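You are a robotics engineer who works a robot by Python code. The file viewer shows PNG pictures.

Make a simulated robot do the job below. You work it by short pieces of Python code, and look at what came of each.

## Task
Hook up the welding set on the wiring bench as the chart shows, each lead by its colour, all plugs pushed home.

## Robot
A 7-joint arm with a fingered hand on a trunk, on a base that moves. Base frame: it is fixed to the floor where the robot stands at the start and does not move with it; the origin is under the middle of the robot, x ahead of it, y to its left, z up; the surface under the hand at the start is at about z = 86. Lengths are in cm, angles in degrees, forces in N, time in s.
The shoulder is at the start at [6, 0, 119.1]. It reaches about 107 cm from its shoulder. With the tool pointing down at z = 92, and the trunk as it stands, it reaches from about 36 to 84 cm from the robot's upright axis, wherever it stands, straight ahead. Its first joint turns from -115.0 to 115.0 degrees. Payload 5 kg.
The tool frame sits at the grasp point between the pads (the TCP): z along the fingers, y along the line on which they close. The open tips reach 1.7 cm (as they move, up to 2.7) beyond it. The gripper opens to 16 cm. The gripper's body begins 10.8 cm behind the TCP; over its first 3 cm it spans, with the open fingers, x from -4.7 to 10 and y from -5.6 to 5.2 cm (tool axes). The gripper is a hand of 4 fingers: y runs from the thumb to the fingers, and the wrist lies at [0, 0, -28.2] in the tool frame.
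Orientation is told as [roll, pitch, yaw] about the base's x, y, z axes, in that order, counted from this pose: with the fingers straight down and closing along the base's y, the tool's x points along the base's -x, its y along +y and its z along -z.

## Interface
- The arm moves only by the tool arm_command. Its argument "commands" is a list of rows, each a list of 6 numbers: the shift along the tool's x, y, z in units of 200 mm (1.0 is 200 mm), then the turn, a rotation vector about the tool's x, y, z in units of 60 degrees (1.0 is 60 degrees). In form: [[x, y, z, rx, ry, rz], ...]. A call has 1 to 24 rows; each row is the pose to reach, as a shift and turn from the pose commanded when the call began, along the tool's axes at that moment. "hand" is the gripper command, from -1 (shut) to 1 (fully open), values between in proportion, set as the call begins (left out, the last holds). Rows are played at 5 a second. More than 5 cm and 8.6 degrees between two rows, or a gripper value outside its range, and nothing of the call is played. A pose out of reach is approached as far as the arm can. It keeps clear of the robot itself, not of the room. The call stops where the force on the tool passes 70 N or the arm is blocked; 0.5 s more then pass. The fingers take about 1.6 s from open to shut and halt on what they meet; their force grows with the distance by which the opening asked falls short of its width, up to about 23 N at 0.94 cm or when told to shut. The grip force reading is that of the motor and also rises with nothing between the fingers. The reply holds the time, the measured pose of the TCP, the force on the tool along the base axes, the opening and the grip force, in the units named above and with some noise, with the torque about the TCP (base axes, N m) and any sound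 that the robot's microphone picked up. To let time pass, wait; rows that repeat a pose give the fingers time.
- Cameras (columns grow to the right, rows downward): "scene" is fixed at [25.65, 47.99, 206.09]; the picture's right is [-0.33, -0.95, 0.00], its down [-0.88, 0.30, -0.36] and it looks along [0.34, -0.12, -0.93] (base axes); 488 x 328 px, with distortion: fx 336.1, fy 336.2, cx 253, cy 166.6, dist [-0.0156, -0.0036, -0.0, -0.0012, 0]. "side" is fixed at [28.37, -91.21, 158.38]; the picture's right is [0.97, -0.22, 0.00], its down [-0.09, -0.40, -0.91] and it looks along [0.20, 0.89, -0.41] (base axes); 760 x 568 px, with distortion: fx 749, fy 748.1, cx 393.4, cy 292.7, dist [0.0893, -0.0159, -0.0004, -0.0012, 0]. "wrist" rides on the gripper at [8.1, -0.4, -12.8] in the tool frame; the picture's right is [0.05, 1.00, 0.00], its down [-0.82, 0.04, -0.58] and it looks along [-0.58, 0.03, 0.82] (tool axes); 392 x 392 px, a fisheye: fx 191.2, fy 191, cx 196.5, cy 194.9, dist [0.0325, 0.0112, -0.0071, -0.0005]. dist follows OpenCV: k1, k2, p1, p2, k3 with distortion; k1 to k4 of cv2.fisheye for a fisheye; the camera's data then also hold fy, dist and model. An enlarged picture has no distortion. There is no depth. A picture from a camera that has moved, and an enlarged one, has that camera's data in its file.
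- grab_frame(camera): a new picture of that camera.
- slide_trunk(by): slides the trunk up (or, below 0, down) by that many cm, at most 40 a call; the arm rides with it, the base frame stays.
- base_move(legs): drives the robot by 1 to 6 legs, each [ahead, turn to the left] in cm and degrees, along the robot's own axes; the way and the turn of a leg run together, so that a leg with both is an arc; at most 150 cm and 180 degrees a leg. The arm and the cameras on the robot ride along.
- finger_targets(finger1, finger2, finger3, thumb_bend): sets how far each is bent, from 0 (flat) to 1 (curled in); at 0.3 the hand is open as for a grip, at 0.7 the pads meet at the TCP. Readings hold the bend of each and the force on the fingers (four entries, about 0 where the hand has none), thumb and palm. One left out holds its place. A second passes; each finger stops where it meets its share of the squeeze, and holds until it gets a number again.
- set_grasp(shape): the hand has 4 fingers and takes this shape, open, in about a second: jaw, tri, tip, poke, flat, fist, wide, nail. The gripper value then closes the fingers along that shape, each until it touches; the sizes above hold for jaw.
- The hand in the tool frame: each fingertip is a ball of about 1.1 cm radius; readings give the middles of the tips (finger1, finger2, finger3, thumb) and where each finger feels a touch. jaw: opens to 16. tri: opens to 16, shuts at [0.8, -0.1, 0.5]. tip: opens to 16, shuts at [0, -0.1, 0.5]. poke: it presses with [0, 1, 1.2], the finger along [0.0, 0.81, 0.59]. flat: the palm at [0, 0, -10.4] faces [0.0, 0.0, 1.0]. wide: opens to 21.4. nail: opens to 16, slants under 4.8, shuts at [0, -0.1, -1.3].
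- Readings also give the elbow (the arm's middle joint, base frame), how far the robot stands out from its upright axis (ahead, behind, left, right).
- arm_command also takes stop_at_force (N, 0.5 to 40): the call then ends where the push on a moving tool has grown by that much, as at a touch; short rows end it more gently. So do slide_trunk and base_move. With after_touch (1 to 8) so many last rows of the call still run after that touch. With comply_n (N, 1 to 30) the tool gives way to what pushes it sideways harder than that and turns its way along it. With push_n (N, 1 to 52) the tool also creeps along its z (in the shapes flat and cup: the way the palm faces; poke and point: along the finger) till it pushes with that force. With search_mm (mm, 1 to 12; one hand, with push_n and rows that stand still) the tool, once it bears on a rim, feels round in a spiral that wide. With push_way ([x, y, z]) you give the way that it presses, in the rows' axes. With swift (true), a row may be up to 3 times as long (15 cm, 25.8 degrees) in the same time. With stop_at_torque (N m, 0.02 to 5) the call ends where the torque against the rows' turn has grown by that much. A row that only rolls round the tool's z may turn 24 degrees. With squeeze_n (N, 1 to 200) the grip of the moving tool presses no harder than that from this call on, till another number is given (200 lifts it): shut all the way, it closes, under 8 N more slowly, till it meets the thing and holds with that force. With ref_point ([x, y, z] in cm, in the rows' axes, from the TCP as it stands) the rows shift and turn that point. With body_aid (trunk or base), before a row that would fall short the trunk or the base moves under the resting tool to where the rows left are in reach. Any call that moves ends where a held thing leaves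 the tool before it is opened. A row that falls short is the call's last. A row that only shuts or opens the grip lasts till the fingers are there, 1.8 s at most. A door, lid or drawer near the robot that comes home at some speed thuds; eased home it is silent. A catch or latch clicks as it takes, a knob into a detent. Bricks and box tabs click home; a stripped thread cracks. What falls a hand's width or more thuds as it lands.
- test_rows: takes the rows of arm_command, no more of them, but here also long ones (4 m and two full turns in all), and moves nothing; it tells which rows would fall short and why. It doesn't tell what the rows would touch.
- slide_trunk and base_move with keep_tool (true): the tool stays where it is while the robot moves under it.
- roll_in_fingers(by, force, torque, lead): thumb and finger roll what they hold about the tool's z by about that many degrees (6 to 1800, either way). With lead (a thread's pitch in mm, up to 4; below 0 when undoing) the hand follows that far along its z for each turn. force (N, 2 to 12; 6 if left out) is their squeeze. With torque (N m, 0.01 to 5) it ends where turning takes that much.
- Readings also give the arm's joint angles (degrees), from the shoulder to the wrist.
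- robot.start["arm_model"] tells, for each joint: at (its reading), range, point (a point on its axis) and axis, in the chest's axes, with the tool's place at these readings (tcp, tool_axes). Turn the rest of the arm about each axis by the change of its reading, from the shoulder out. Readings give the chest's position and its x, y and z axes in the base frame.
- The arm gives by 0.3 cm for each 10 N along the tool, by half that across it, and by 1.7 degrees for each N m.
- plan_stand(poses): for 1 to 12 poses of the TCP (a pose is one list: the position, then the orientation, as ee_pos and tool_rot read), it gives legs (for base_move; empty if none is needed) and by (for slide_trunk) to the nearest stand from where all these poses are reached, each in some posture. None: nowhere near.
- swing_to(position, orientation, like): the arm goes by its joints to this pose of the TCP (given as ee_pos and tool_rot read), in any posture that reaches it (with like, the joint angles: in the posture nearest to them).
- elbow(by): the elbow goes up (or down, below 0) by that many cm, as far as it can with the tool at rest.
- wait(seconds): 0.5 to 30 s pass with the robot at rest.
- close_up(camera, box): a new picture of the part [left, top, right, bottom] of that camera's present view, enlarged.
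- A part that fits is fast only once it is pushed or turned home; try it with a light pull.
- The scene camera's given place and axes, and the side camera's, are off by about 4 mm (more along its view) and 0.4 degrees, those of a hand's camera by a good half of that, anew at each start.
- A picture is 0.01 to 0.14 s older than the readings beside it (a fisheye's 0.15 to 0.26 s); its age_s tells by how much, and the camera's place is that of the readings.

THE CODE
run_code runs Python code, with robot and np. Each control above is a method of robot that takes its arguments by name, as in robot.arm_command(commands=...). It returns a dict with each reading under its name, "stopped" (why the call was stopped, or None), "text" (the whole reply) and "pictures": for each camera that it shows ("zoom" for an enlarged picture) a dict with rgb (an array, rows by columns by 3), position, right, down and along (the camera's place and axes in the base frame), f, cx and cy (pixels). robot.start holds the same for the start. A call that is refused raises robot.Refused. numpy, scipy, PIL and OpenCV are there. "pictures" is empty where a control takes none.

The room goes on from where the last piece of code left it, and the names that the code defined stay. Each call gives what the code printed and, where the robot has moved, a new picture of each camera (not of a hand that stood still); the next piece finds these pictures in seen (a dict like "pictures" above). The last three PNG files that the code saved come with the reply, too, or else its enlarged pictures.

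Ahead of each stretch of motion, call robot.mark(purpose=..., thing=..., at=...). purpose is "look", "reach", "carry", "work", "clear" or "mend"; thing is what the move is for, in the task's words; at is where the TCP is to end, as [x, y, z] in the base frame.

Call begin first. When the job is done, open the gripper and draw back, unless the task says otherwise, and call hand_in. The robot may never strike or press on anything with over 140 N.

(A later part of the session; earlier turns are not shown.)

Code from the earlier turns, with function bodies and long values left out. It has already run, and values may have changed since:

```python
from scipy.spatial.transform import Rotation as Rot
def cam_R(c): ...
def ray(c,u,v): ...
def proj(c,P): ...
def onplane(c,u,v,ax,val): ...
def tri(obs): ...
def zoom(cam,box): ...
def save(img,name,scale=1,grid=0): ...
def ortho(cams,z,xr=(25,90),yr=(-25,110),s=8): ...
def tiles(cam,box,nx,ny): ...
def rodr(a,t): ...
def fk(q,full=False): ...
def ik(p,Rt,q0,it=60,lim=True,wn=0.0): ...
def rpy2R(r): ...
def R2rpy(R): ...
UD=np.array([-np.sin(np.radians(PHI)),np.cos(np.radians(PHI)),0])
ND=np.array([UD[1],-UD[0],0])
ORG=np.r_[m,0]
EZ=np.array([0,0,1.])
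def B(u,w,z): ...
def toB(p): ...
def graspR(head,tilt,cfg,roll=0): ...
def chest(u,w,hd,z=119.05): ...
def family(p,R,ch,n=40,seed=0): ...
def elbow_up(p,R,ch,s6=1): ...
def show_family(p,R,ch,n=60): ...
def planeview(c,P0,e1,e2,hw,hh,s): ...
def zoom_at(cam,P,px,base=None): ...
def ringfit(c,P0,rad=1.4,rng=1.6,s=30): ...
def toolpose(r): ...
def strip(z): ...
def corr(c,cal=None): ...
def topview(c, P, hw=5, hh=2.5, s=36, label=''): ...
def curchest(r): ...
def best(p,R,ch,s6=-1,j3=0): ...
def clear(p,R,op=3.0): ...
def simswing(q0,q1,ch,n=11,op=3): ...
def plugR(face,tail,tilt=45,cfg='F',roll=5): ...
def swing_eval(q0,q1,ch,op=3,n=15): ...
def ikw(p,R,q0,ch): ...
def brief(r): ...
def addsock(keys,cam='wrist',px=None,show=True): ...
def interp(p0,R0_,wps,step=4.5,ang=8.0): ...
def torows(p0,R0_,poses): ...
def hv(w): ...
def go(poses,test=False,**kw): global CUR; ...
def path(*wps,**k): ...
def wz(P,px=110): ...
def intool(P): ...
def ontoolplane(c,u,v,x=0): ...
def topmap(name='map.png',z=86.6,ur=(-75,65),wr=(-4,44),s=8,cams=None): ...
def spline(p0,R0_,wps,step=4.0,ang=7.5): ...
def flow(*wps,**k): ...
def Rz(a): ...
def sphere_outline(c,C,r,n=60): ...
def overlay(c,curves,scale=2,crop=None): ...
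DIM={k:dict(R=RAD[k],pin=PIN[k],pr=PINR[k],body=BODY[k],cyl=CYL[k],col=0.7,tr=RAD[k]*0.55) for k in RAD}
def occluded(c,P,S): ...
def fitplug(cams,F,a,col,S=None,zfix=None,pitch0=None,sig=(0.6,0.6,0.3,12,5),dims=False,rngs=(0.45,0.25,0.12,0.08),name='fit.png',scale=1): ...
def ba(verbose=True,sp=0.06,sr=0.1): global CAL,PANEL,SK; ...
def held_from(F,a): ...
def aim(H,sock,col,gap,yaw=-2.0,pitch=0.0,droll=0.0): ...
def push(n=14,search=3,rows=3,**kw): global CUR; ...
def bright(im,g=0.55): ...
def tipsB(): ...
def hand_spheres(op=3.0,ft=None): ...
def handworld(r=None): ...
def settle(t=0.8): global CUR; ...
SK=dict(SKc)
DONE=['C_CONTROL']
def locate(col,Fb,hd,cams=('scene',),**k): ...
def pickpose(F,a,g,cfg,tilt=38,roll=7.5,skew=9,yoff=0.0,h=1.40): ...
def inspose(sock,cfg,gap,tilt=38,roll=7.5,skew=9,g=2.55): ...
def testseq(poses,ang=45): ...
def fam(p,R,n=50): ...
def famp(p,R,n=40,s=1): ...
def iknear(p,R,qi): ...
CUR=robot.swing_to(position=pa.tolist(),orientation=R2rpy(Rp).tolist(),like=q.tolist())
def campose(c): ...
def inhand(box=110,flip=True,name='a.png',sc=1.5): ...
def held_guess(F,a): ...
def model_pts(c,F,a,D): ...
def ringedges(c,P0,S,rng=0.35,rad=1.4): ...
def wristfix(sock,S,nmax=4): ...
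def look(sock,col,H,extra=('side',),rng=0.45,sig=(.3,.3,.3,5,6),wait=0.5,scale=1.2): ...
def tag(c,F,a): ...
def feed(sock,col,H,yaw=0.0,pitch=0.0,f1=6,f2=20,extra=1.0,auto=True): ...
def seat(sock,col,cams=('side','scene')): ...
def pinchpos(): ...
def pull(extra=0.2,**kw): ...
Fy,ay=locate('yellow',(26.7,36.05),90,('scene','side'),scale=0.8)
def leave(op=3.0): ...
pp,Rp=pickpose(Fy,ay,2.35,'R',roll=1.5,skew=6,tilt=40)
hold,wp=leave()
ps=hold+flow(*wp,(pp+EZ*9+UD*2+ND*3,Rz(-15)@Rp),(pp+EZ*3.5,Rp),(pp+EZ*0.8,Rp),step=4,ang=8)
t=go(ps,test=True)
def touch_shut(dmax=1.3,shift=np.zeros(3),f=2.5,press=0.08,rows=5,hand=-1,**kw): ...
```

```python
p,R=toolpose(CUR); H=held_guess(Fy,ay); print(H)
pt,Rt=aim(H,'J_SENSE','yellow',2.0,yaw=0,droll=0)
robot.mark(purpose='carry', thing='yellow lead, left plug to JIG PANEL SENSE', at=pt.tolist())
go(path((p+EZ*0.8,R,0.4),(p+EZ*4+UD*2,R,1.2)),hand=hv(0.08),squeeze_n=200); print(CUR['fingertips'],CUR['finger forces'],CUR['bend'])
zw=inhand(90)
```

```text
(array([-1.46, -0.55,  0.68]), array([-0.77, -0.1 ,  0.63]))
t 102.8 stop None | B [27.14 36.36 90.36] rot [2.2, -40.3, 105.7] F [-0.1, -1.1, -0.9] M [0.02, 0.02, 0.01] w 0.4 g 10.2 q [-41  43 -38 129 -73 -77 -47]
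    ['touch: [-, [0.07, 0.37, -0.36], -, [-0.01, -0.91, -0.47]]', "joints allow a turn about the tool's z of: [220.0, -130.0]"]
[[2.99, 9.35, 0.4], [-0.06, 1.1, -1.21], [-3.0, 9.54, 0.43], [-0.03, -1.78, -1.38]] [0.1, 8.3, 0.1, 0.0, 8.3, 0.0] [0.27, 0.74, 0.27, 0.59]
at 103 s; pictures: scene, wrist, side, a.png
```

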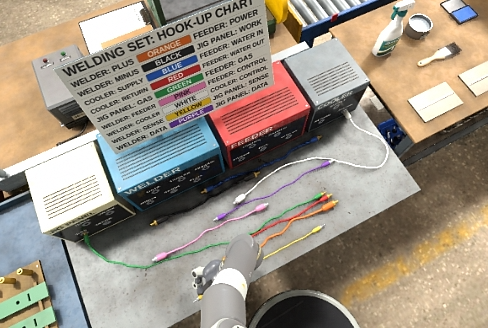

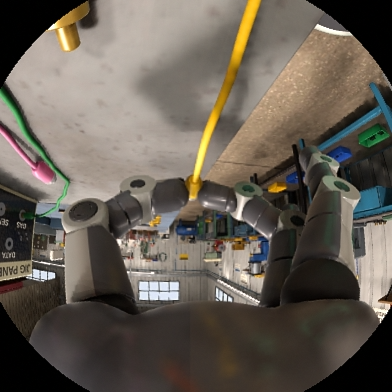

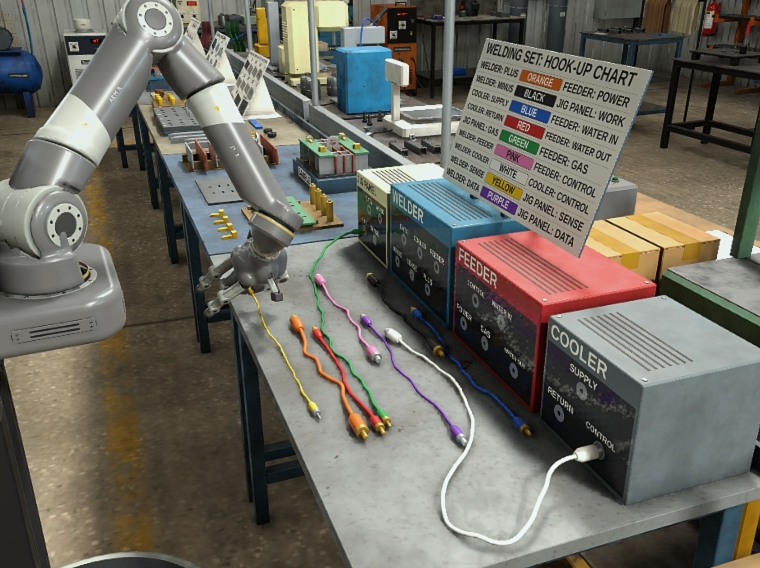

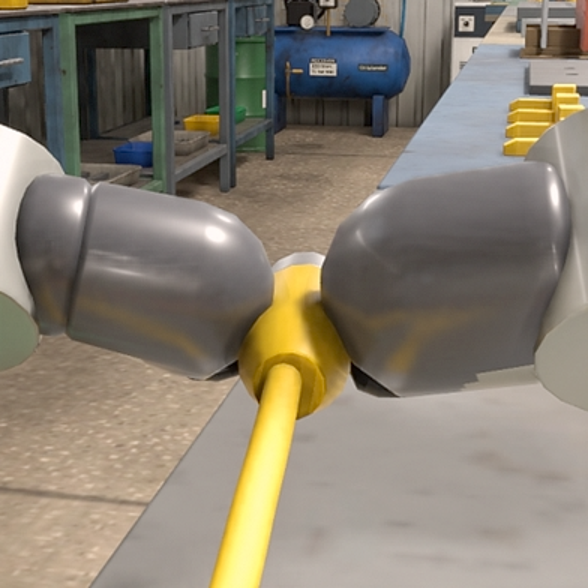

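```python
COL={'C_SUPPLY':'blue','C_RETURN':'red','C_CONTROL':'white','F_CONTROL':'pink','F_WIN':'blue','F_POWER':'orange','F_GAS':'green','F_WOUT':'red','W_MINUS':'black','W_SENSE':'yellow','W_PLUS':'orange','W_FEEDER':'pink','W_COOLER':'white','W_DATA':'purple','J_GAS':'green','J_SENSE':'yellow','J_DATA':'purple','J_WORK':'black'}
FT_CREPT=[[3,9.45,0.45],[0,1.1,-1.2],[-3,9.45,0.45],[0,-1.8,-1.4]]; FT_HALF=[[3,11,-0.3],[0,1.1,-1.2],[-3,11,-0.3],[0,-1.8,-1.4]]
def clear2(p,R,op=0.8,ft=None,skip=()):
    S=hand_spheres(op,ft); P=S[:,:3]@R.T+p; d=P-ORG; u=d@UD; w=-d@ND-(PANEL[1]+PANEL[0]*u); z=P[:,2]
    du=np.maximum(0,np.maximum(-57.3-u,u-60.3)); dz=np.maximum(0,z-107)
    dp=np.where((du>0)|(dz>0),np.sqrt(np.maximum(w,0)**2+du**2+dz**2),w)-S[:,3]
    on=(w<40.5)&(u>-61); dt=np.where(on,z-86-S[:,3],9); best=(9,'');bc=(9,'')
    for k in DONE:
        if k in skip: continue
        D=DIM[COL[k]]; O=np.array([[*(SK[k]-ND*s),D['R']] for s in np.linspace(0.5,D['body']-D['R'],5)]); C=np.array([[*(SK[k]-ND*(D['body']+s)-EZ*0.035*s*s),0.35] for s in np.linspace(0,4.5,7)])
        for Q,nm in ((O,0),(C,1)):
            m=(np.linalg.norm(P[:,None]-Q[None,:,:3],axis=2)-S[:,3:4]-Q[None,:,3]).min()
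            if nm==0 and m<best[0]: best=(round(float(m),1),k)
            if nm==1 and m<bc[0]: bc=(round(float(m),1),k)
    return dict(table=round(float(dt.min()),2),panel=round(float(dp.min()),2),plug=best,cord=bc)
for dr in (0,15,25,35):
    pt,Rt=aim(H,'J_SENSE','yellow',-1.1,yaw=2,droll=dr); print(dr,R2rpy(Rt),clear2(pt,Rt,0.7,FT_CREPT),clear2(pt,Rt,0.7,FT_HALF))
```

```text
0 [  3.44 -39.45  14.12] {'table': 1.68, 'panel': -0.37, 'plug': (0.7, 'J_GAS'), 'cord': (-1.2, 'J_GAS')} {'table': 2.33, 'panel': 0.32, 'plug': (2.1, 'J_GAS'), 'cord': (-0.2, 'J_GAS')}
15 [ 22.8  -38.83   1.83] {'table': 3.44, 'panel': -0.39, 'plug': (1.0, 'J_GAS'), 'cord': (0.1, 'J_GAS')} {'table': 3.44, 'panel': 0.28, 'plug': (2.5, 'J_GAS'), 'cord': (1.5, 'J_GAS')}
25 [ 35.16 -36.69  -5.76] {'table': 2.75, 'panel': -0.42, 'plug': (1.6, 'J_GAS'), 'cord': (1.2, 'J_GAS')} {'table': 2.75, 'panel': 0.24, 'plug': (3.2, 'J_GAS'), 'cord': (2.7, 'J_GAS')}
35 [ 46.69 -33.36 -12.4 ] {'table': 2.09, 'panel': -0.46, 'plug': (2.6, 'J_GAS'), 'cord': (2.5, 'J_GAS')} {'table': 2.09, 'panel': 0.2, 'plug': (4.3, 'J_GAS'), 'cord': (4.1, 'J_GAS')}
at 103 s; pictures: none, as the robot has not moved
```

```python
def transit(ps,**kw):
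    t=go(ps,test=True) if len(ps)<=24 else go(ps[1::2] if len(ps)%2==0 else ps[0::2],test=True)
    if not t.startswith('every'): print(t); return False
    go(ps,**kw); return not CUR['stopped']
p,R=toolpose(CUR); pt,Rt=aim(H,'J_SENSE','yellow',2.2,yaw=0,droll=18)
from scipy.spatial.transform import Slerp
def mixR(Ra,Rb,t): return Slerp([0,1],Rot.from_matrix([Ra,Rb]))(t).as_matrix()
ps=flow((B(42,32,94),mixR(R,Rt,0.3)),(B(50,21,95),mixR(R,Rt,0.75)),(pt-ND*4.5+EZ*0.8,Rt),(pt,Rt),step=3.2,ang=7.5)
print(len(ps),[clear2(*x,0.7,FT_CREPT) for x in ps[-4:]])
if transit(ps):
    CUR=robot.finger_targets(finger1=0,finger3=0); brief(CUR); print(CUR['fingertips'],CUR['finger forces'],CUR['bend'])
    F,a,cams=look('J_SENSE','yellow',H,('side','scene'),rng=0.5,scale=1,wait=0.1)
```

```text
17 [{'table': 5.42, 'panel': 12.58, 'plug': (9, ''), 'cord': (7.8, 'J_GAS')}, {'table': 4.42, 'panel': 8.94, 'plug': (7.3, 'J_GAS'), 'cord': (5.3, 'J_GAS')}, {'table': 3.72, 'panel': 5.56, 'plug': (4.5, 'J_GAS'), 'cord': (2.7, 'J_GAS')}, {'table': 3.23, 'panel': 2.58, 'plug': (2.9, 'J_GAS'), 'cord': (1.0, 'J_GAS')}]
t 106.7 stop None | B [46.94  4.54 91.24] rot [26.6, -38.4, -2.8] F [0.0, -0.8, 0.2] M [-0.01, 0.01, 0.0] w 0.17 g 12.2 q [-44  55 -18  88 -30  -9 -10]
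    ['touch: [-, [0.01, 0.3, -0.28], -, [-0.14, -0.85, -0.3]]', "joints allow a turn about the tool's z of: [340.0, -260.0]"]
t 107.8 stop None | B [46.94  4.5  91.21] rot [26.6, -38.5, -2.8] F [0.3, 0.1, -0.9] M [0.02, -0.02, -0.02] w 12.71 g 8.9 q [-44  55 -18  88 -30  -9 -10]
    ['mean force: [-0.22, -0.05, -0.21]', 'touch: [-, [0.03, 0.25, -0.4], -, [-0.02, -0.88, -0.31]]']
[[2.94, 12.27, -1.29], [-0.02, 1.07, -1.05], [-2.96, 12.38, -1.43], [-0.03, -1.78, -1.38]] [0.0, 8.8, 0.0, 0.0, 8.8, 0.0] [0.05, 0.74, 0.02, 0.59]
rings [('J_SENSE', 17), ('J_DATA', 37), ('J_WORK', 56), ('W_MINUS', 43)] fix [ 0.17  0.13 -0.07 -0.08  0.1   0.04] rms 0.012
yellow face B [46.86  3.01 91.21] head 3.3 pitch 1.9 sd [0.01 0.01 0.01 0.23 0.22] n [26, 39, 31] {}
tip - socket (u,w,z) [0.34 1.99 0.26]
at 108 s; pictures: scene, wrist, side, fit.png
```

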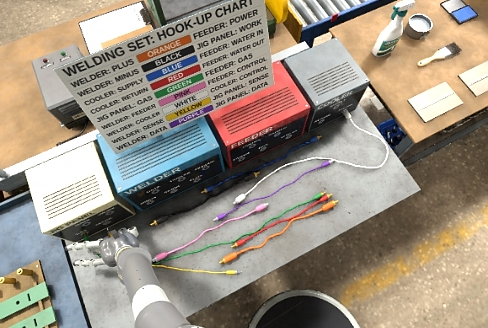

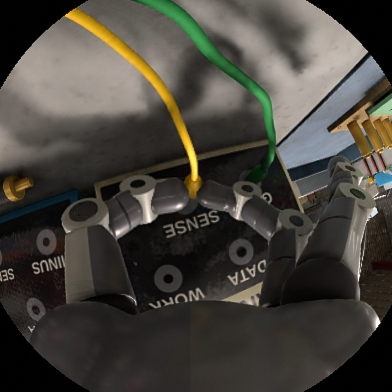

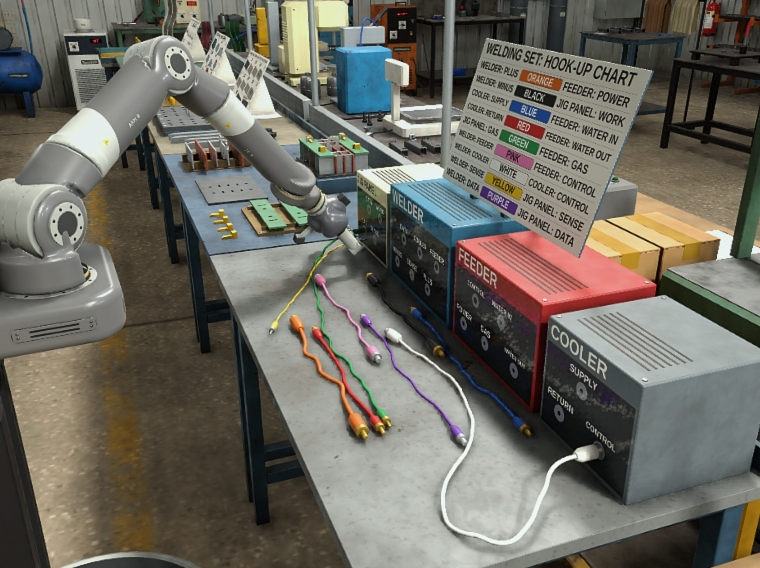

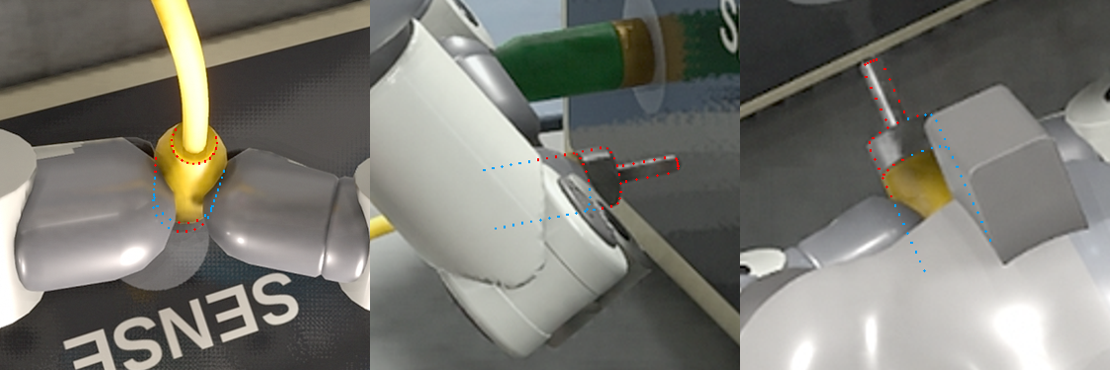

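```python
H=held_from(F,a); pt,Rt=aim(H,'J_SENSE','yellow',0.5,yaw=1,pitch=0)
robot.mark(purpose='work', thing='yellow plug into JIG PANEL SENSE', at=(pt+2*ND).tolist())
go(path((pt,Rt,0.6),ang=3))
F,a,cams=look('J_SENSE','yellow',H,('side','scene'),rng=0.2,scale=1); H=held_from(F,a)
print(clear2(*aim(H,'J_SENSE','yellow',-1.5,yaw=1),0.7,CUR['fingertips']))
```

```text
t 108.9 stop None | B [46.79  3.18 90.71] rot [26.2, -36.6, -4.8] F [0.1, 0.7, 0.3] M [0.02, -0.01, -0.03] w 12.81 g 8.8 q [-40  56 -13  84 -33  -3 -11]
    ['touch: [-, [-0.06, 0.33, -0.44], -, [-0.07, -0.88, -0.33]]', "joints allow a turn about the tool's z of: [310.0, -270.0]"]
rings [('J_SENSE', 16), ('J_DATA', 70), ('J_WORK', 39), ('W_MINUS', 45)] fix [ 0.02  0.1   0.   -0.   -0.01  0.17] rms 0.012
yellow face B [46.56  1.58 90.94] head 1.9 pitch 1.8 sd [0.01 0.02 0.01 0.27 0.24] n [28, 39, 22] {}
tip - socket (u,w,z) [ 0.01  0.56 -0.01]
{'table': 3.36, 'panel': -0.71, 'plug': (3.6, 'J_GAS'), 'cord': (3.3, 'J_GAS')}
at 109 s; pictures: scene, wrist, side, fit.png
```

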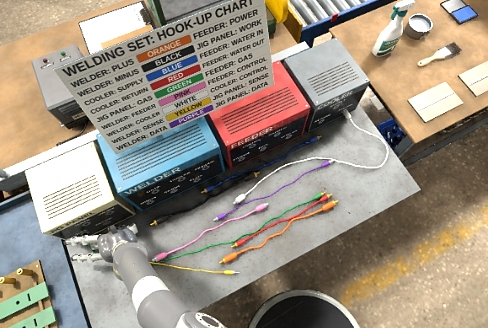

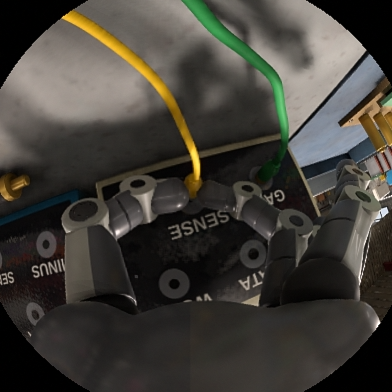

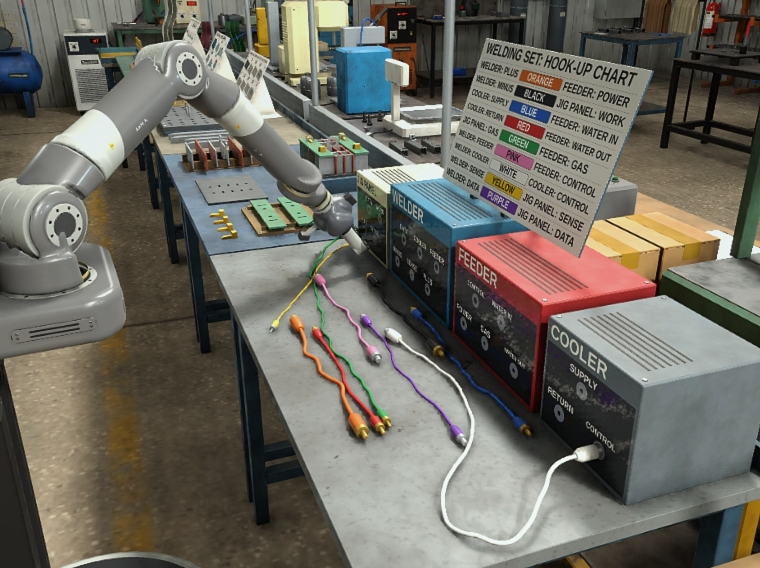

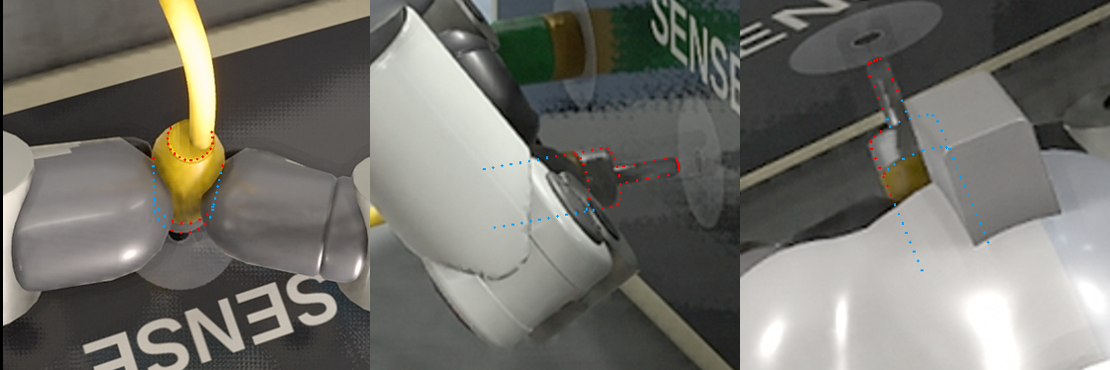

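```python
def feed1(sock,col,H,yaw=0.0,pitch=0.0,f1=4,short=0.0):
    p,R=toolpose(CUR); tip=p+R@(H[0]+H[1]*DIM[col]['pin']); gap=(SK[sock]-tip)@ND; L=DIM[col]['pin']
    pt,Rt=aim(H,sock,col,max(0.3,gap-0.15),yaw=yaw,pitch=pitch); ph=aim(H,sock,col,-L,yaw=yaw,pitch=pitch)[0]
    ps=path((pt,Rt,0.3),ang=2); ps+=interp(pt,Rt,[(ph-ND*short,Rt,0.22)])
    go(ps,stop_at_force=f1); left=(ph-toolpose(CUR)[0])@ND; print('left to home',round(left,2),CUR['finger forces']); return left
feed1('J_SENSE','yellow',H,yaw=2.2,pitch=0.8,short=0.3); settle(0.2); seat('J_SENSE','yellow',('side','scene','wrist'))
```

```text
t 111.5 stop stopped in row 9: the force on the tool changed by as much as was asked; the commanded pose now lies on the row's line, as far along as the tool got | B [46.75  1.49 90.81] rot [26.0, -35.8, -4.6] F [0.3, 0.4, 1.2] M [-0.03, -0.02, 0.03] w 12.81 g 8.9 q [-35  56  -7  80 -36   1 -13]
    ['touch: [-, [-0.01, 0.31, -0.45], -, [0.03, -0.92, -0.3]]', "joints allow a turn about the tool's z of: [300.0, -200.0]", "stopped in row 9: the force on the tool changed by as much as was asked; the commanded pose now lies on the row's line, as far along as the tool got"]
left to home 0.5 [0.0, 9.1, 0.0, 0.1, 8.6, 0.0]
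at 111 s; pictures: scene, wrist, side, seat.png
```

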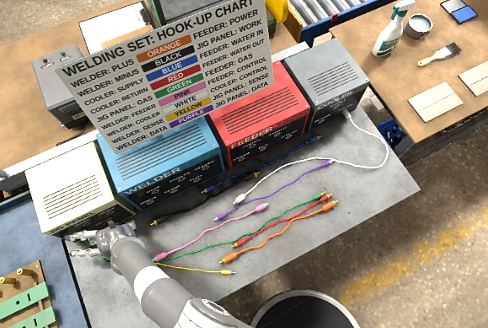

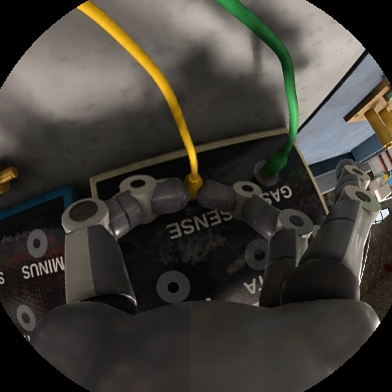

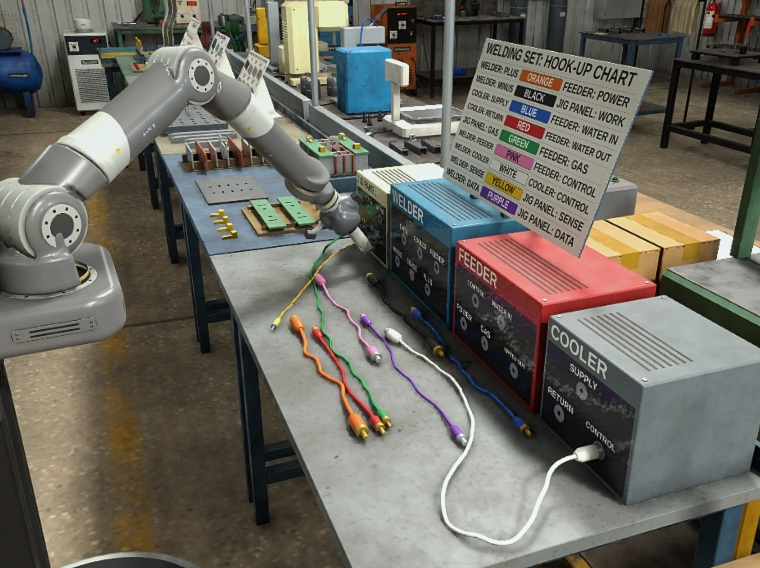

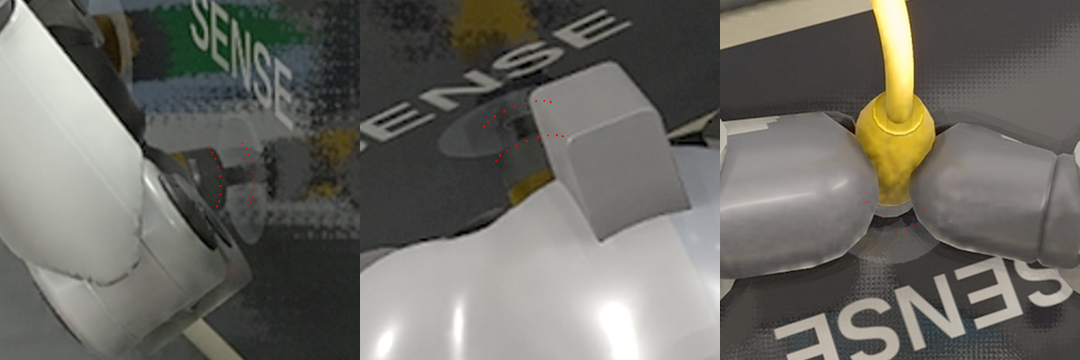

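```python
PCC=np.array([0,-0.42,-1.36])
def hand_yaw(R):
    """angle by which the spare fingers stand back from the panel"""
    return np.degrees(np.arcsin(-(R[:,1]@ND)))
def regrip(sock,col,gap,back=9.0,op=None):
    D=DIM[col]; p,R=toolpose(CUR); ax=np.cross(R[:,1],ND); ax/=np.linalg.norm(ax); Rn=rodr(ax,-np.radians(back-hand_yaw(R)))@R
    c=SK[sock]-ND*(gap+D['cyl']+0.35); pn=c-Rn@PCC; d=pn-p; dn=ND*(d@ND)
    ps=[(p,R)]*2+interp(p,R,[(p+dn*0.6+(d-dn)*0.35,mixR(R,Rn,0.5),0.7),(pn,Rn,0.7)],ang=3)
    print('home clearance',clear2(pn+ND*(gap+0.15),Rn,0.7,FT_CREPT),round(hand_yaw(Rn),1))
    go(ps,hand=hv(op or 2*D['R']+1.1)); settle(0.3); print('pinch - axis',toB(toolpose(CUR)[0]+toolpose(CUR)[1]@PCC)-toB(SK[sock]))
def shove(sock,gap,f=19,extra=1.1,fix=np.zeros(3)):
    p,R=toolpose(CUR); p1=p+fix
    go([(p1+ND*0.01*i,R) for i in range(4)]+interp(p1,R,[(p1+ND*(gap+extra),R,0.2)]),hand=-1,stop_at_force=f)
    print('went',toB(CUR['ee_pos'])-toB(p),CUR['finger forces'],CUR['bend']); return 'snap' in CUR['text']
regrip('J_SENSE','yellow',0.55); seat('J_SENSE','yellow',('side','scene','wrist'))
```

```text
home clearance {'table': 2.66, 'panel': 0.0, 'plug': (1.6, 'J_GAS'), 'cord': (0.3, 'J_GAS')} 9.0
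t 114.0 stop None | B [47.4   2.66 90.4 ] rot [26.2, -37.9, 0.9] F [0.5, 0.0, -0.7] M [0.02, 0.03, 0.0] w 2.4 g 0.1 q [-36  56  -9  83 -37  -6 -14]
    ["joints allow a turn about the tool's z of: [340.0, -260.0]"]
pinch - axis [-0.12  3.77  0.07]
at 114 s; pictures: scene, wrist, side, seat.png
```

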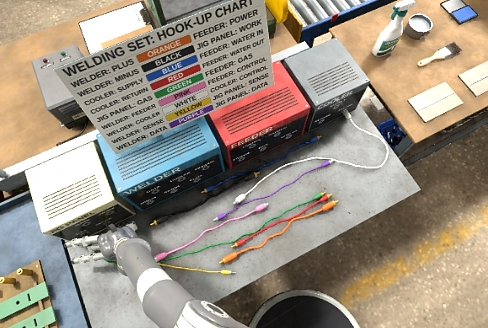

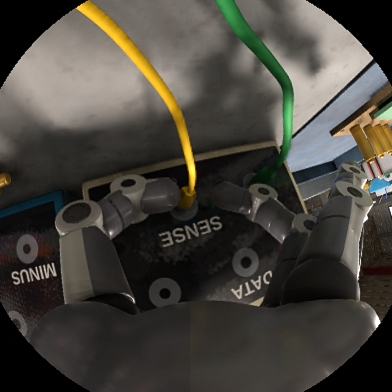

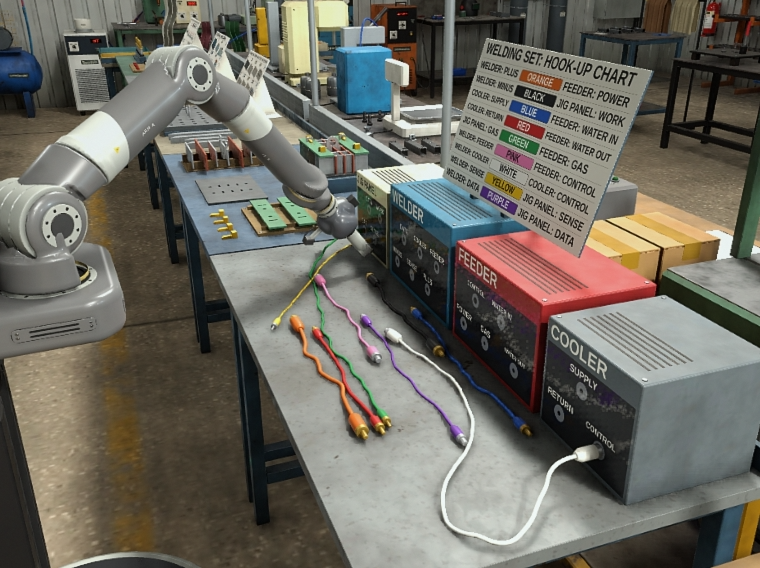

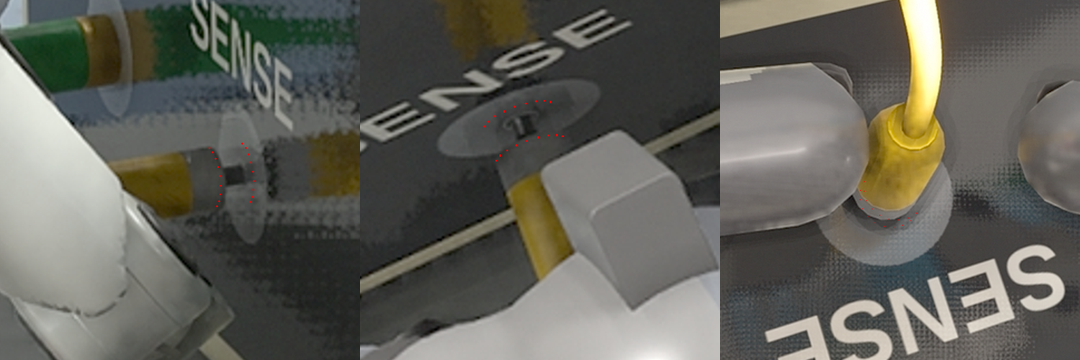

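```python
p,R=toolpose(CUR); fx=-R[:,1]*0.22; fx-=ND*(fx@ND)
ok=shove('J_SENSE',0.6,fix=fx); print(ok)
if ok: pull()
settle(0.2); seat('J_SENSE','yellow',('side','scene','wrist'))
```

```text
t 117.1 stop None | B [47.2   1.7  90.12] rot [26.1, -37.8, 0.7] F [-15.5, -4.4, 0.5] M [0.02, -0.03, -0.17] w 0.63 g 22.8 q [-33  57  -6  81 -39  -4 -15]
    ['touch: [-, [-0.14, 0.26, -1.32], -, [-0.27, -0.97, -1.15]]', "joints allow a turn about the tool's z of: [330.0, -260.0]", 'heard: snap']
went [-0.18 -0.83 -0.14] [0.0, 23.5, 0.0, 0.0, 24.1, 0.0] [0.26, 0.75, 0.2, 0.57]
True
t 118.2 stop None | B [47.17  1.66 90.16] rot [26.3, -38.0, 0.8] F [-0.4, 0.8, 0.7] M [-0.02, 0.04, -0.03] w 0.51 g 23.5 q [-34  57  -7  82 -38  -5 -14]
    ['mean force: [-0.6, 1.58, 0.56]', 'touch: [-, [-0.09, 0.15, -1.21], -, [-0.2, -1.05, -1.21]]', "joints allow a turn about the tool's z of: [330.0, -260.0]"]
pull: went [-0.03 -0.04  0.04] [0.1, 19.5, 0.0, 0.0, 18.6, 0.1] [0.26, 0.75, 0.27, 0.57]
at 118 s; pictures: scene, wrist, side, seat.png
```

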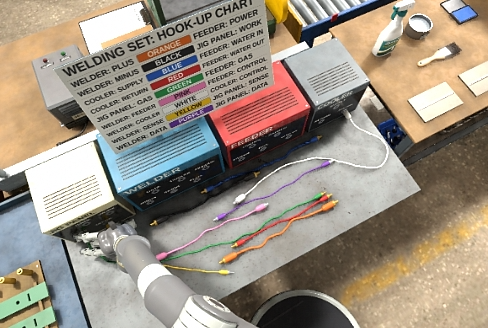

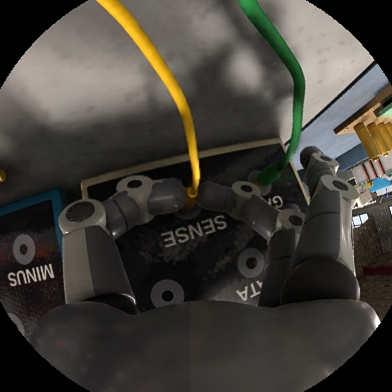

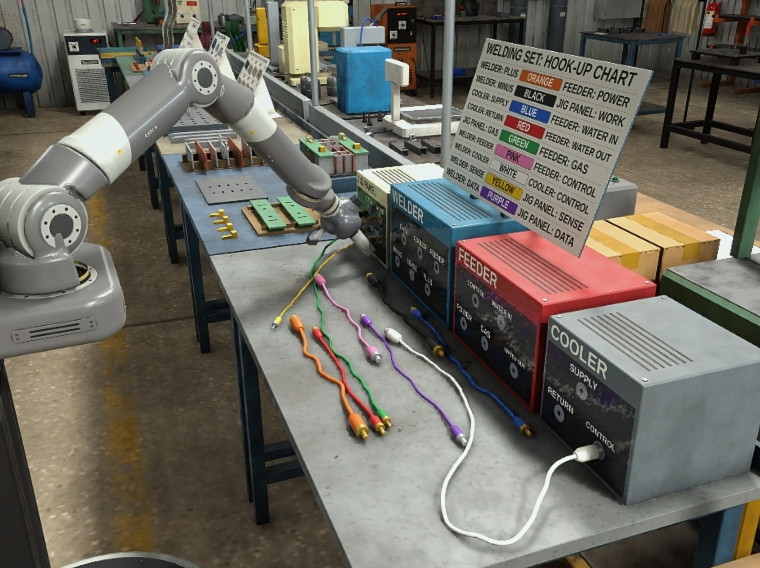

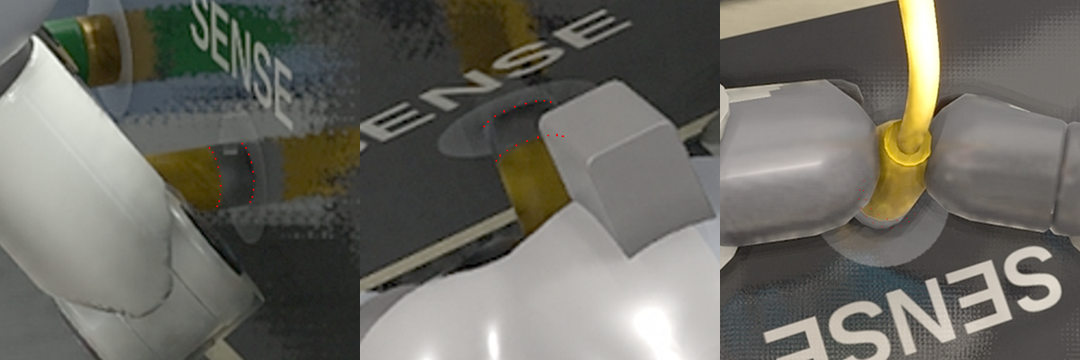

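```python
DONE.append('J_SENSE')
def armframes(q,ch):
    p,R,P,Ax=fk(q,True); return ch[1]@p+ch[0],ch[1]@R,P@ch[1].T+ch[0],Ax@ch[1].T
ch=curchest(CUR); p,R,P,Ax=armframes(CUR['joint angles'],ch); W=P[5]
def circle(C,a,r,n=50):
    e1=np.cross(a,[.1,.2,1]); e1/=np.linalg.norm(e1); e2=np.cross(a,e1); t=np.linspace(0,2*np.pi,n); return C+r*(np.cos(t)[:,None]*e1+np.sin(t)[:,None]*e2)
ims=[]
for cam,px in (('side',130),('scene',110)):
    c=corr(zoom_at(cam,W,px)); cv=[(proj(c,np.array([W+Ax[5]*s for s in range(0,11)])),(255,0,0)),(proj(c,np.array([W-Ax[5]*s for s in range(0,11)])),(0,0,255)),(sphere_outline(c,W,6.5),(0,255,0)),(proj(c,np.array([W+Ax[6]*s for s in range(0,11)])),(255,255,0))]
    ims.append(overlay(c,cv,1).resize((640,int(640*c['rgb'].shape[0]/c['rgb'].shape[1]))))
ims[0].save('a.png'); ims[1].save('b.png')
cw=corr({**CUR['pictures']['wrist'],'cam':'wrist'}); print(ontoolplane(cw,80,211,1.46),ontoolplane(cw,72,215,1.46)); print(Ax[5],R.T@Ax[5])
```

```text
[ 1.46 -6.84 -5.39] [ 1.46 -7.19 -5.79]
[-0.45  0.41 -0.79] [0.84 0.22 0.5 ]
at 118 s; pictures: a.png, b.png
```

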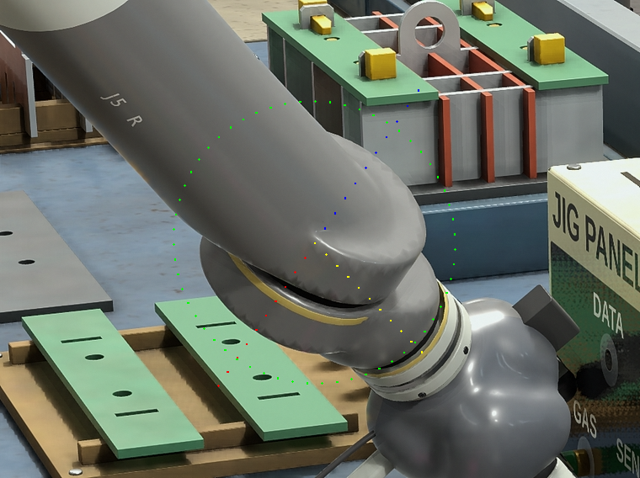

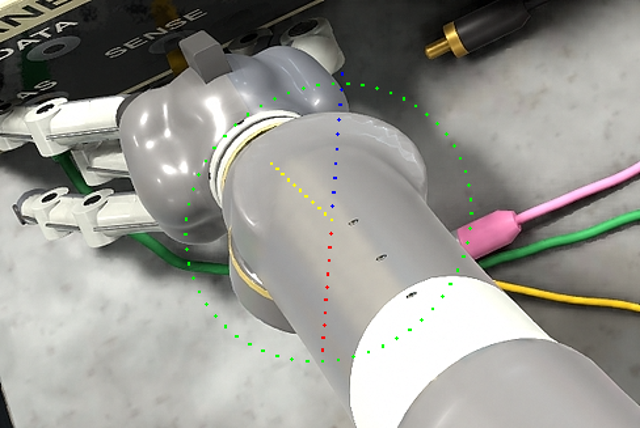

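```python
Fb,ab=locate('black',(32.5,5.9),90,('scene',),scale=0.8)
pp,Rp=pickpose(Fb,ab,3.3,'R',skew=-3)
# thumb 2.7 cm behind the plug's axis, opening 11
th=Fb-ab*3.0+ND*2.75; th[2]=86+1.8; pth=th-Rp@np.array([0,-6.35,0.6])
print(toB(pth),toB(pth+Rp@np.array([0,-7.0,-5.6])),toB(pth+Rp@np.array([0,0,-28.2])))
robot.mark(purpose='clear', thing='yellow plug in JIG PANEL SENSE', at=(toolpose(CUR)[0]-ND*6+EZ*6.5).tolist())
hold,wp=leave(); R=toolpose(CUR)[1]
go(hold+flow(*wp,step=3),hand=hv(2.6))
robot.mark(purpose='reach', thing='black lead, left plug', at=pth.tolist())
ps=flow((B(36,14,97),mixR(R,Rp,0.6)),(pth+EZ*4.5-ND*0.5,Rp),step=4,ang=8); print(len(ps),[clear2(*x,10)['panel'] for x in ps])
if transit(ps,hand=hv(11)):
    settle(0.8); print(CUR['fingertips']); print(tipsB())
    zs=zoom_at('side',Fb+EZ*4,150); save(bright(zs['rgb'],0.7),'b.png')
```

```text
black face B [32.48  5.99 87.19] head 90.9 pitch 3.4 sd [0.02 0.02 0.05 0.58 1.61] n [61] {}
[29.35  9.43 89.1 ] [25.63  2.05 92.56] [ 11.89   7.18 111.13]
t 120.5 stop None | B [47.29  7.7  96.65] rot [26.3, -38.0, 0.8] F [0.4, -0.5, -0.7] M [-0.02, -0.01, -0.02] w 2.59 g 0.1 q [-42  45 -13  95 -34  -6 -14]
    ["joints allow a turn about the tool's z of: [310.0, -270.0]"]
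11 [7.37, 7.78, 7.89, 7.73, 7.34, 6.77, 6.03, 4.97, 3.49, 1.59, -0.48]
t 123.2 stop None | B [29.04 10.01 93.59] rot [10.0, -37.6, 90.5] F [-0.4, 0.7, -0.6] M [-0.02, -0.03, -0.01] w 10.85 g 0.1 q [  -5   54    0   78 -115  -70    3]
    ["joints allow a turn about the tool's z of: [170.0, -190.0]"]
[[2.94, 12.41, -1.5], [-0.01, 6.48, 0.72], [-2.99, 12.55, -1.57], [-0.02, -6.79, 0.57]]
[[26.3  22.5  94.64]
 [29.83 16.53 93.88]
 [30.92 22.01 98.33]
 [29.4   3.37 92.17]]
at 123 s; pictures: scene, wrist, side, fit.png, b.png
```

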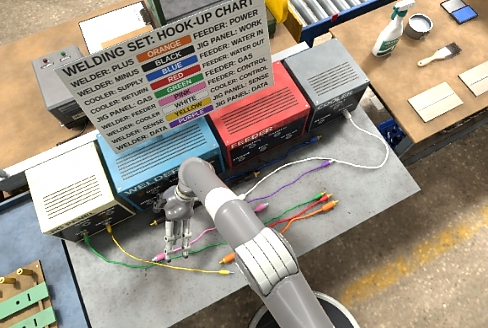

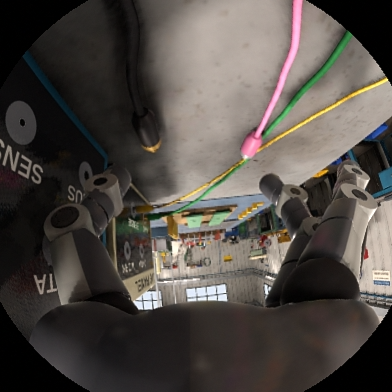

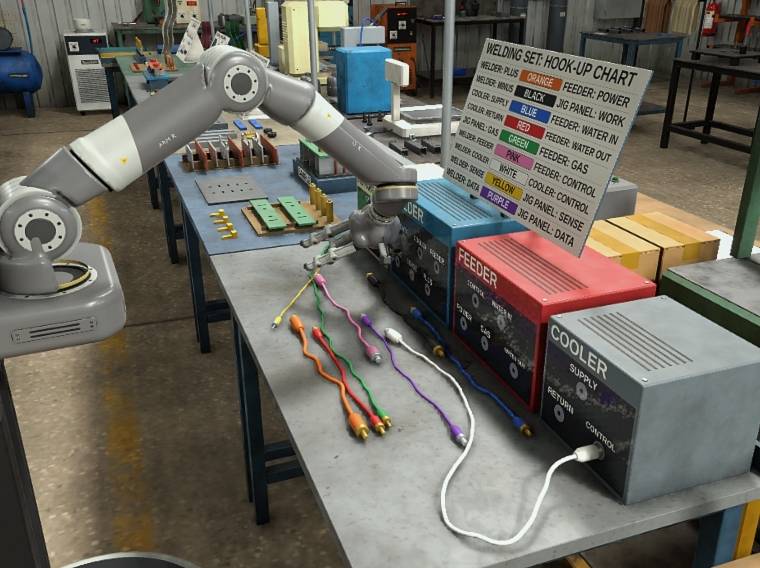

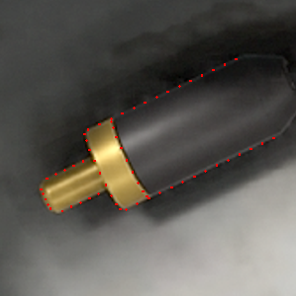

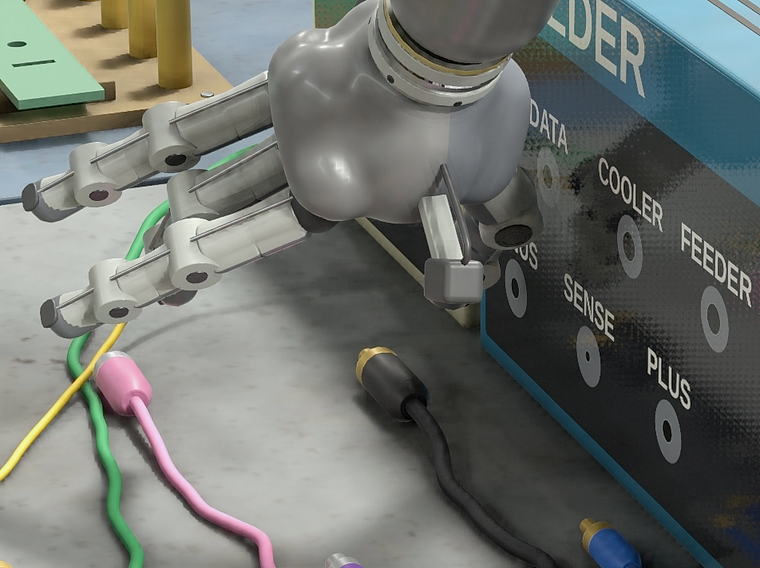

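```python
p,R=toolpose(CUR); p1=p+ND*0.25-EZ*4.3
go(path((p+ND*0.25-EZ*2.4,R,1.2),(p1,R,0.6)),stop_at_force=3); print(tipsB()[3])
if not CUR['stopped']:
    p,R=toolpose(CUR); go(path((p-ND*0.9,R,0.15)),hand=hv(5.3)); settle(0.8); print(CUR['fingertips']); print(tipsB())
    cw=corr(wz(B(30,9,87),150)); save(bright(cw['rgb'],0.6)[::-1,::-1],'a.png',1.3)
    Fb2,ab2=locate('black',(32.4,9.0),90,('side',),sig=(.8,.8,.3,10,1),rngs=(0.9,0.6,0.35,0.2,0.12,0.08))
```

```text
t 125.3 stop None | B [29.2   9.69 89.37] rot [9.9, -37.6, 90.4] F [-0.1, -0.4, -0.2] M [0.02, 0.0, -0.02] w 10.85 g 0.0 q [  -5   58    0   76 -114  -67    0]
    ["joints allow a turn about the tool's z of: [170.0, -190.0]"]
[29.34  3.02 88.01]
t 127.0 stop None | B [29.14 10.64 89.41] rot [9.9, -37.7, 90.3] F [1.0, -0.2, 0.9] M [-0.01, -0.04, -0.01] w 5.38 g 0.1 q [  -5   57    0   78 -114  -66   -2]
    ['touch: [-, -, -, [0.82, -3.55, 0.76]]', "joints allow a turn about the tool's z of: [170.0, -190.0]"]
[[2.97, 12.34, -1.34], [0.06, 3.3, -0.88], [-2.94, 12.3, -1.33], [-0.03, -3.89, -0.75]]
[[26.38 22.99 90.32]
 [28.66 13.76 90.48]
 [31.03 22.3  93.9 ]
 [28.58  6.65 89.44]]
black face B [31.93  7.81 87.09] head 74.7 pitch -0.3 sd [0.02 0.08 0.03 0.37 0.66] n [59] {}
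at 128 s; pictures: scene, wrist, side, a.png, fit.png
```

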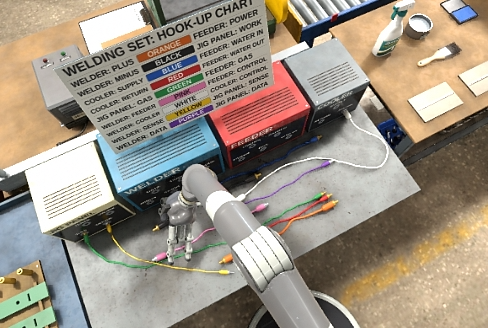

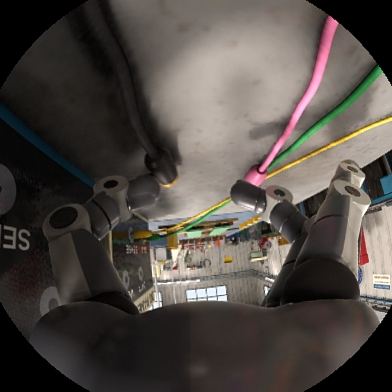

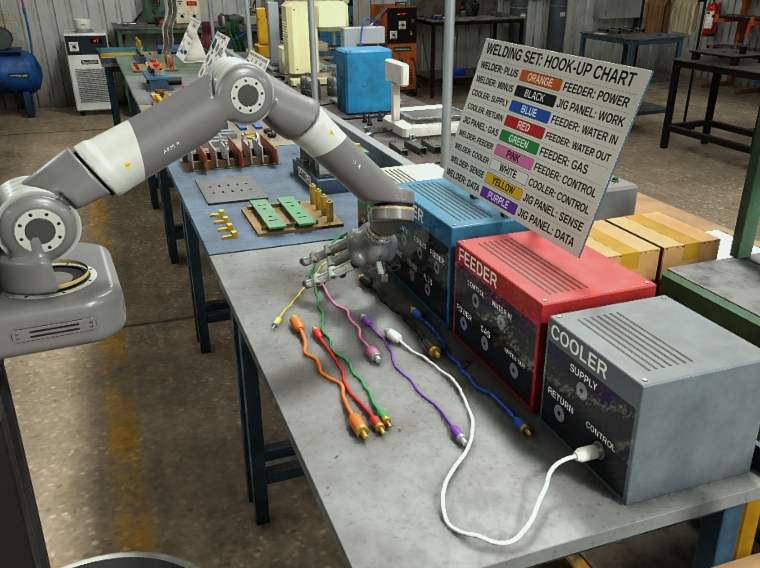

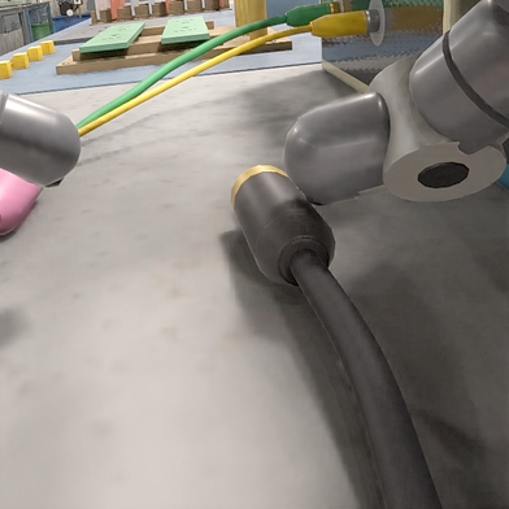

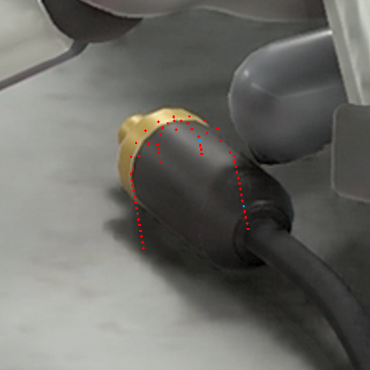

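```python
def locate(col,Fb,hd,cams=('scene',),**k):
    F0=B(*Fb,86+DIM[col]['R']); a0=Rz(hd)@ND; cs=[]
    for c in cams:
        if c=='wrist':
            cw=CUR['pictures']['wrist']; d=np.linalg.norm(F0-cw['position']); cs.append(corr(wz(F0-a0*1.8,max(66,8.5/d*191))))
        else: cs.append(corr(zoom_at(c,F0-a0*1.2,{'side':126,'scene':60}[c])))
    kw=dict(zfix=86.0,sig=(.6,.6,.3,8,0.5),rngs=(0.55,0.35,0.2,0.12,0.08)); kw.update(k)
    for c in cs: c['rgb']=bright(c['rgb'],0.7); tag(c,F0,a0)
    S=handworld(); S[:,3]-=0.15
    F,a,d=fitplug(cs,F0,a0,col,S,**kw); return F,a
Fb2,ab2=locate('black',(32.3,8.3),102,('wrist','side'))
cw=corr({**CUR['pictures']['wrist'],'cam':'wrist'}); print(ontoolplane(cw,63,218,1.46))
```

```text
black face B [32.5   7.99 86.99] head 97.0 pitch 1.1 sd [0.01 0.05 0.02 0.16 0.21] n [49, 59] {}
[ 1.46 -7.67 -6.11]
at 128 s; pictures: fit.png
```

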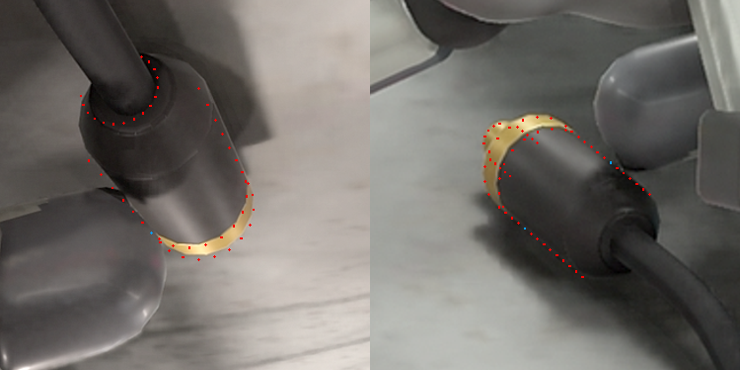

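```python
p,R=toolpose(CUR); p1=p+ND*0.6+UD*0.9+EZ*0.1
go(path((p1,R,0.6),(p1-EZ*1.8,R,0.4)),stop_at_force=4); print(tipsB())
if not CUR['stopped']:
    p,R=toolpose(CUR); go(path((p-EZ*0.35,R,0.1)),hand=hv(3.3)); settle(0.6); print(CUR['fingertips']); print(tipsB())
    Fb2,ab2=locate('black',(32.3,9.6),100,('wrist','side'),rngs=(0.7,0.45,0.3,0.2,0.12,0.08))
```

```text
t 129.1 stop stopped in row 5: the force on the tool changed by as much as was asked; the commanded pose now lies on the row's line, as far along as the tool got | B [30.1   9.84 89.4 ] rot [9.8, -37.6, 90.3] F [0.1, -0.3, 1.7] M [0.0, -0.04, -0.03] w 5.21 g 0.0 q [  -6   58    0   76 -114  -66    0]
    ['touch: [-, -, -, [0.76, -3.39, 0.41]]', "joints allow a turn about the tool's z of: [170.0, -190.0]", "stopped in row 5: the force on the tool changed by as much as was asked; the commanded pose now lies on the row's line, as far along as the tool got"]
[[27.29 22.31 90.34]
 [29.75 13.4  90.55]
 [32.22 21.23 93.65]
 [29.37  5.85 89.62]]
at 129 s; pictures: scene, wrist, side
```

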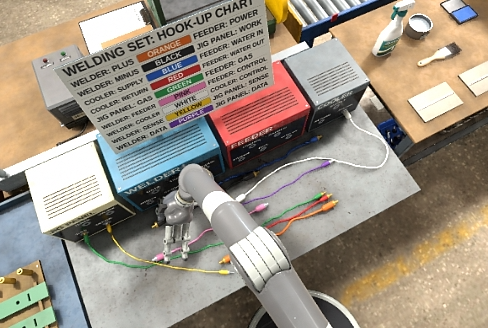

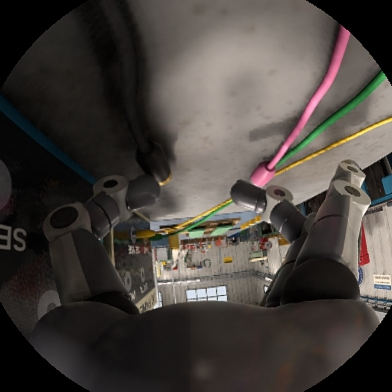

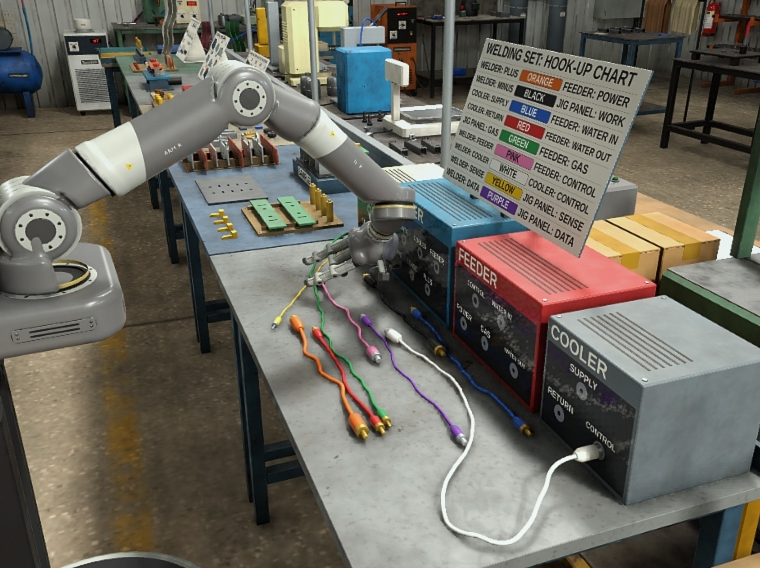

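```python
settle(0.3)
Fb2,ab2=locate('black',(32.4,7.3),96,('wrist','side'),rngs=(0.7,0.45,0.3,0.2,0.12,0.08))
```

```text
black face B [32.16  6.6  86.78] head 91.5 pitch -3.3 sd [0.01 0.06 0.03 0.16 0.21] n [41, 50] {}
at 129 s; pictures: fit.png
```

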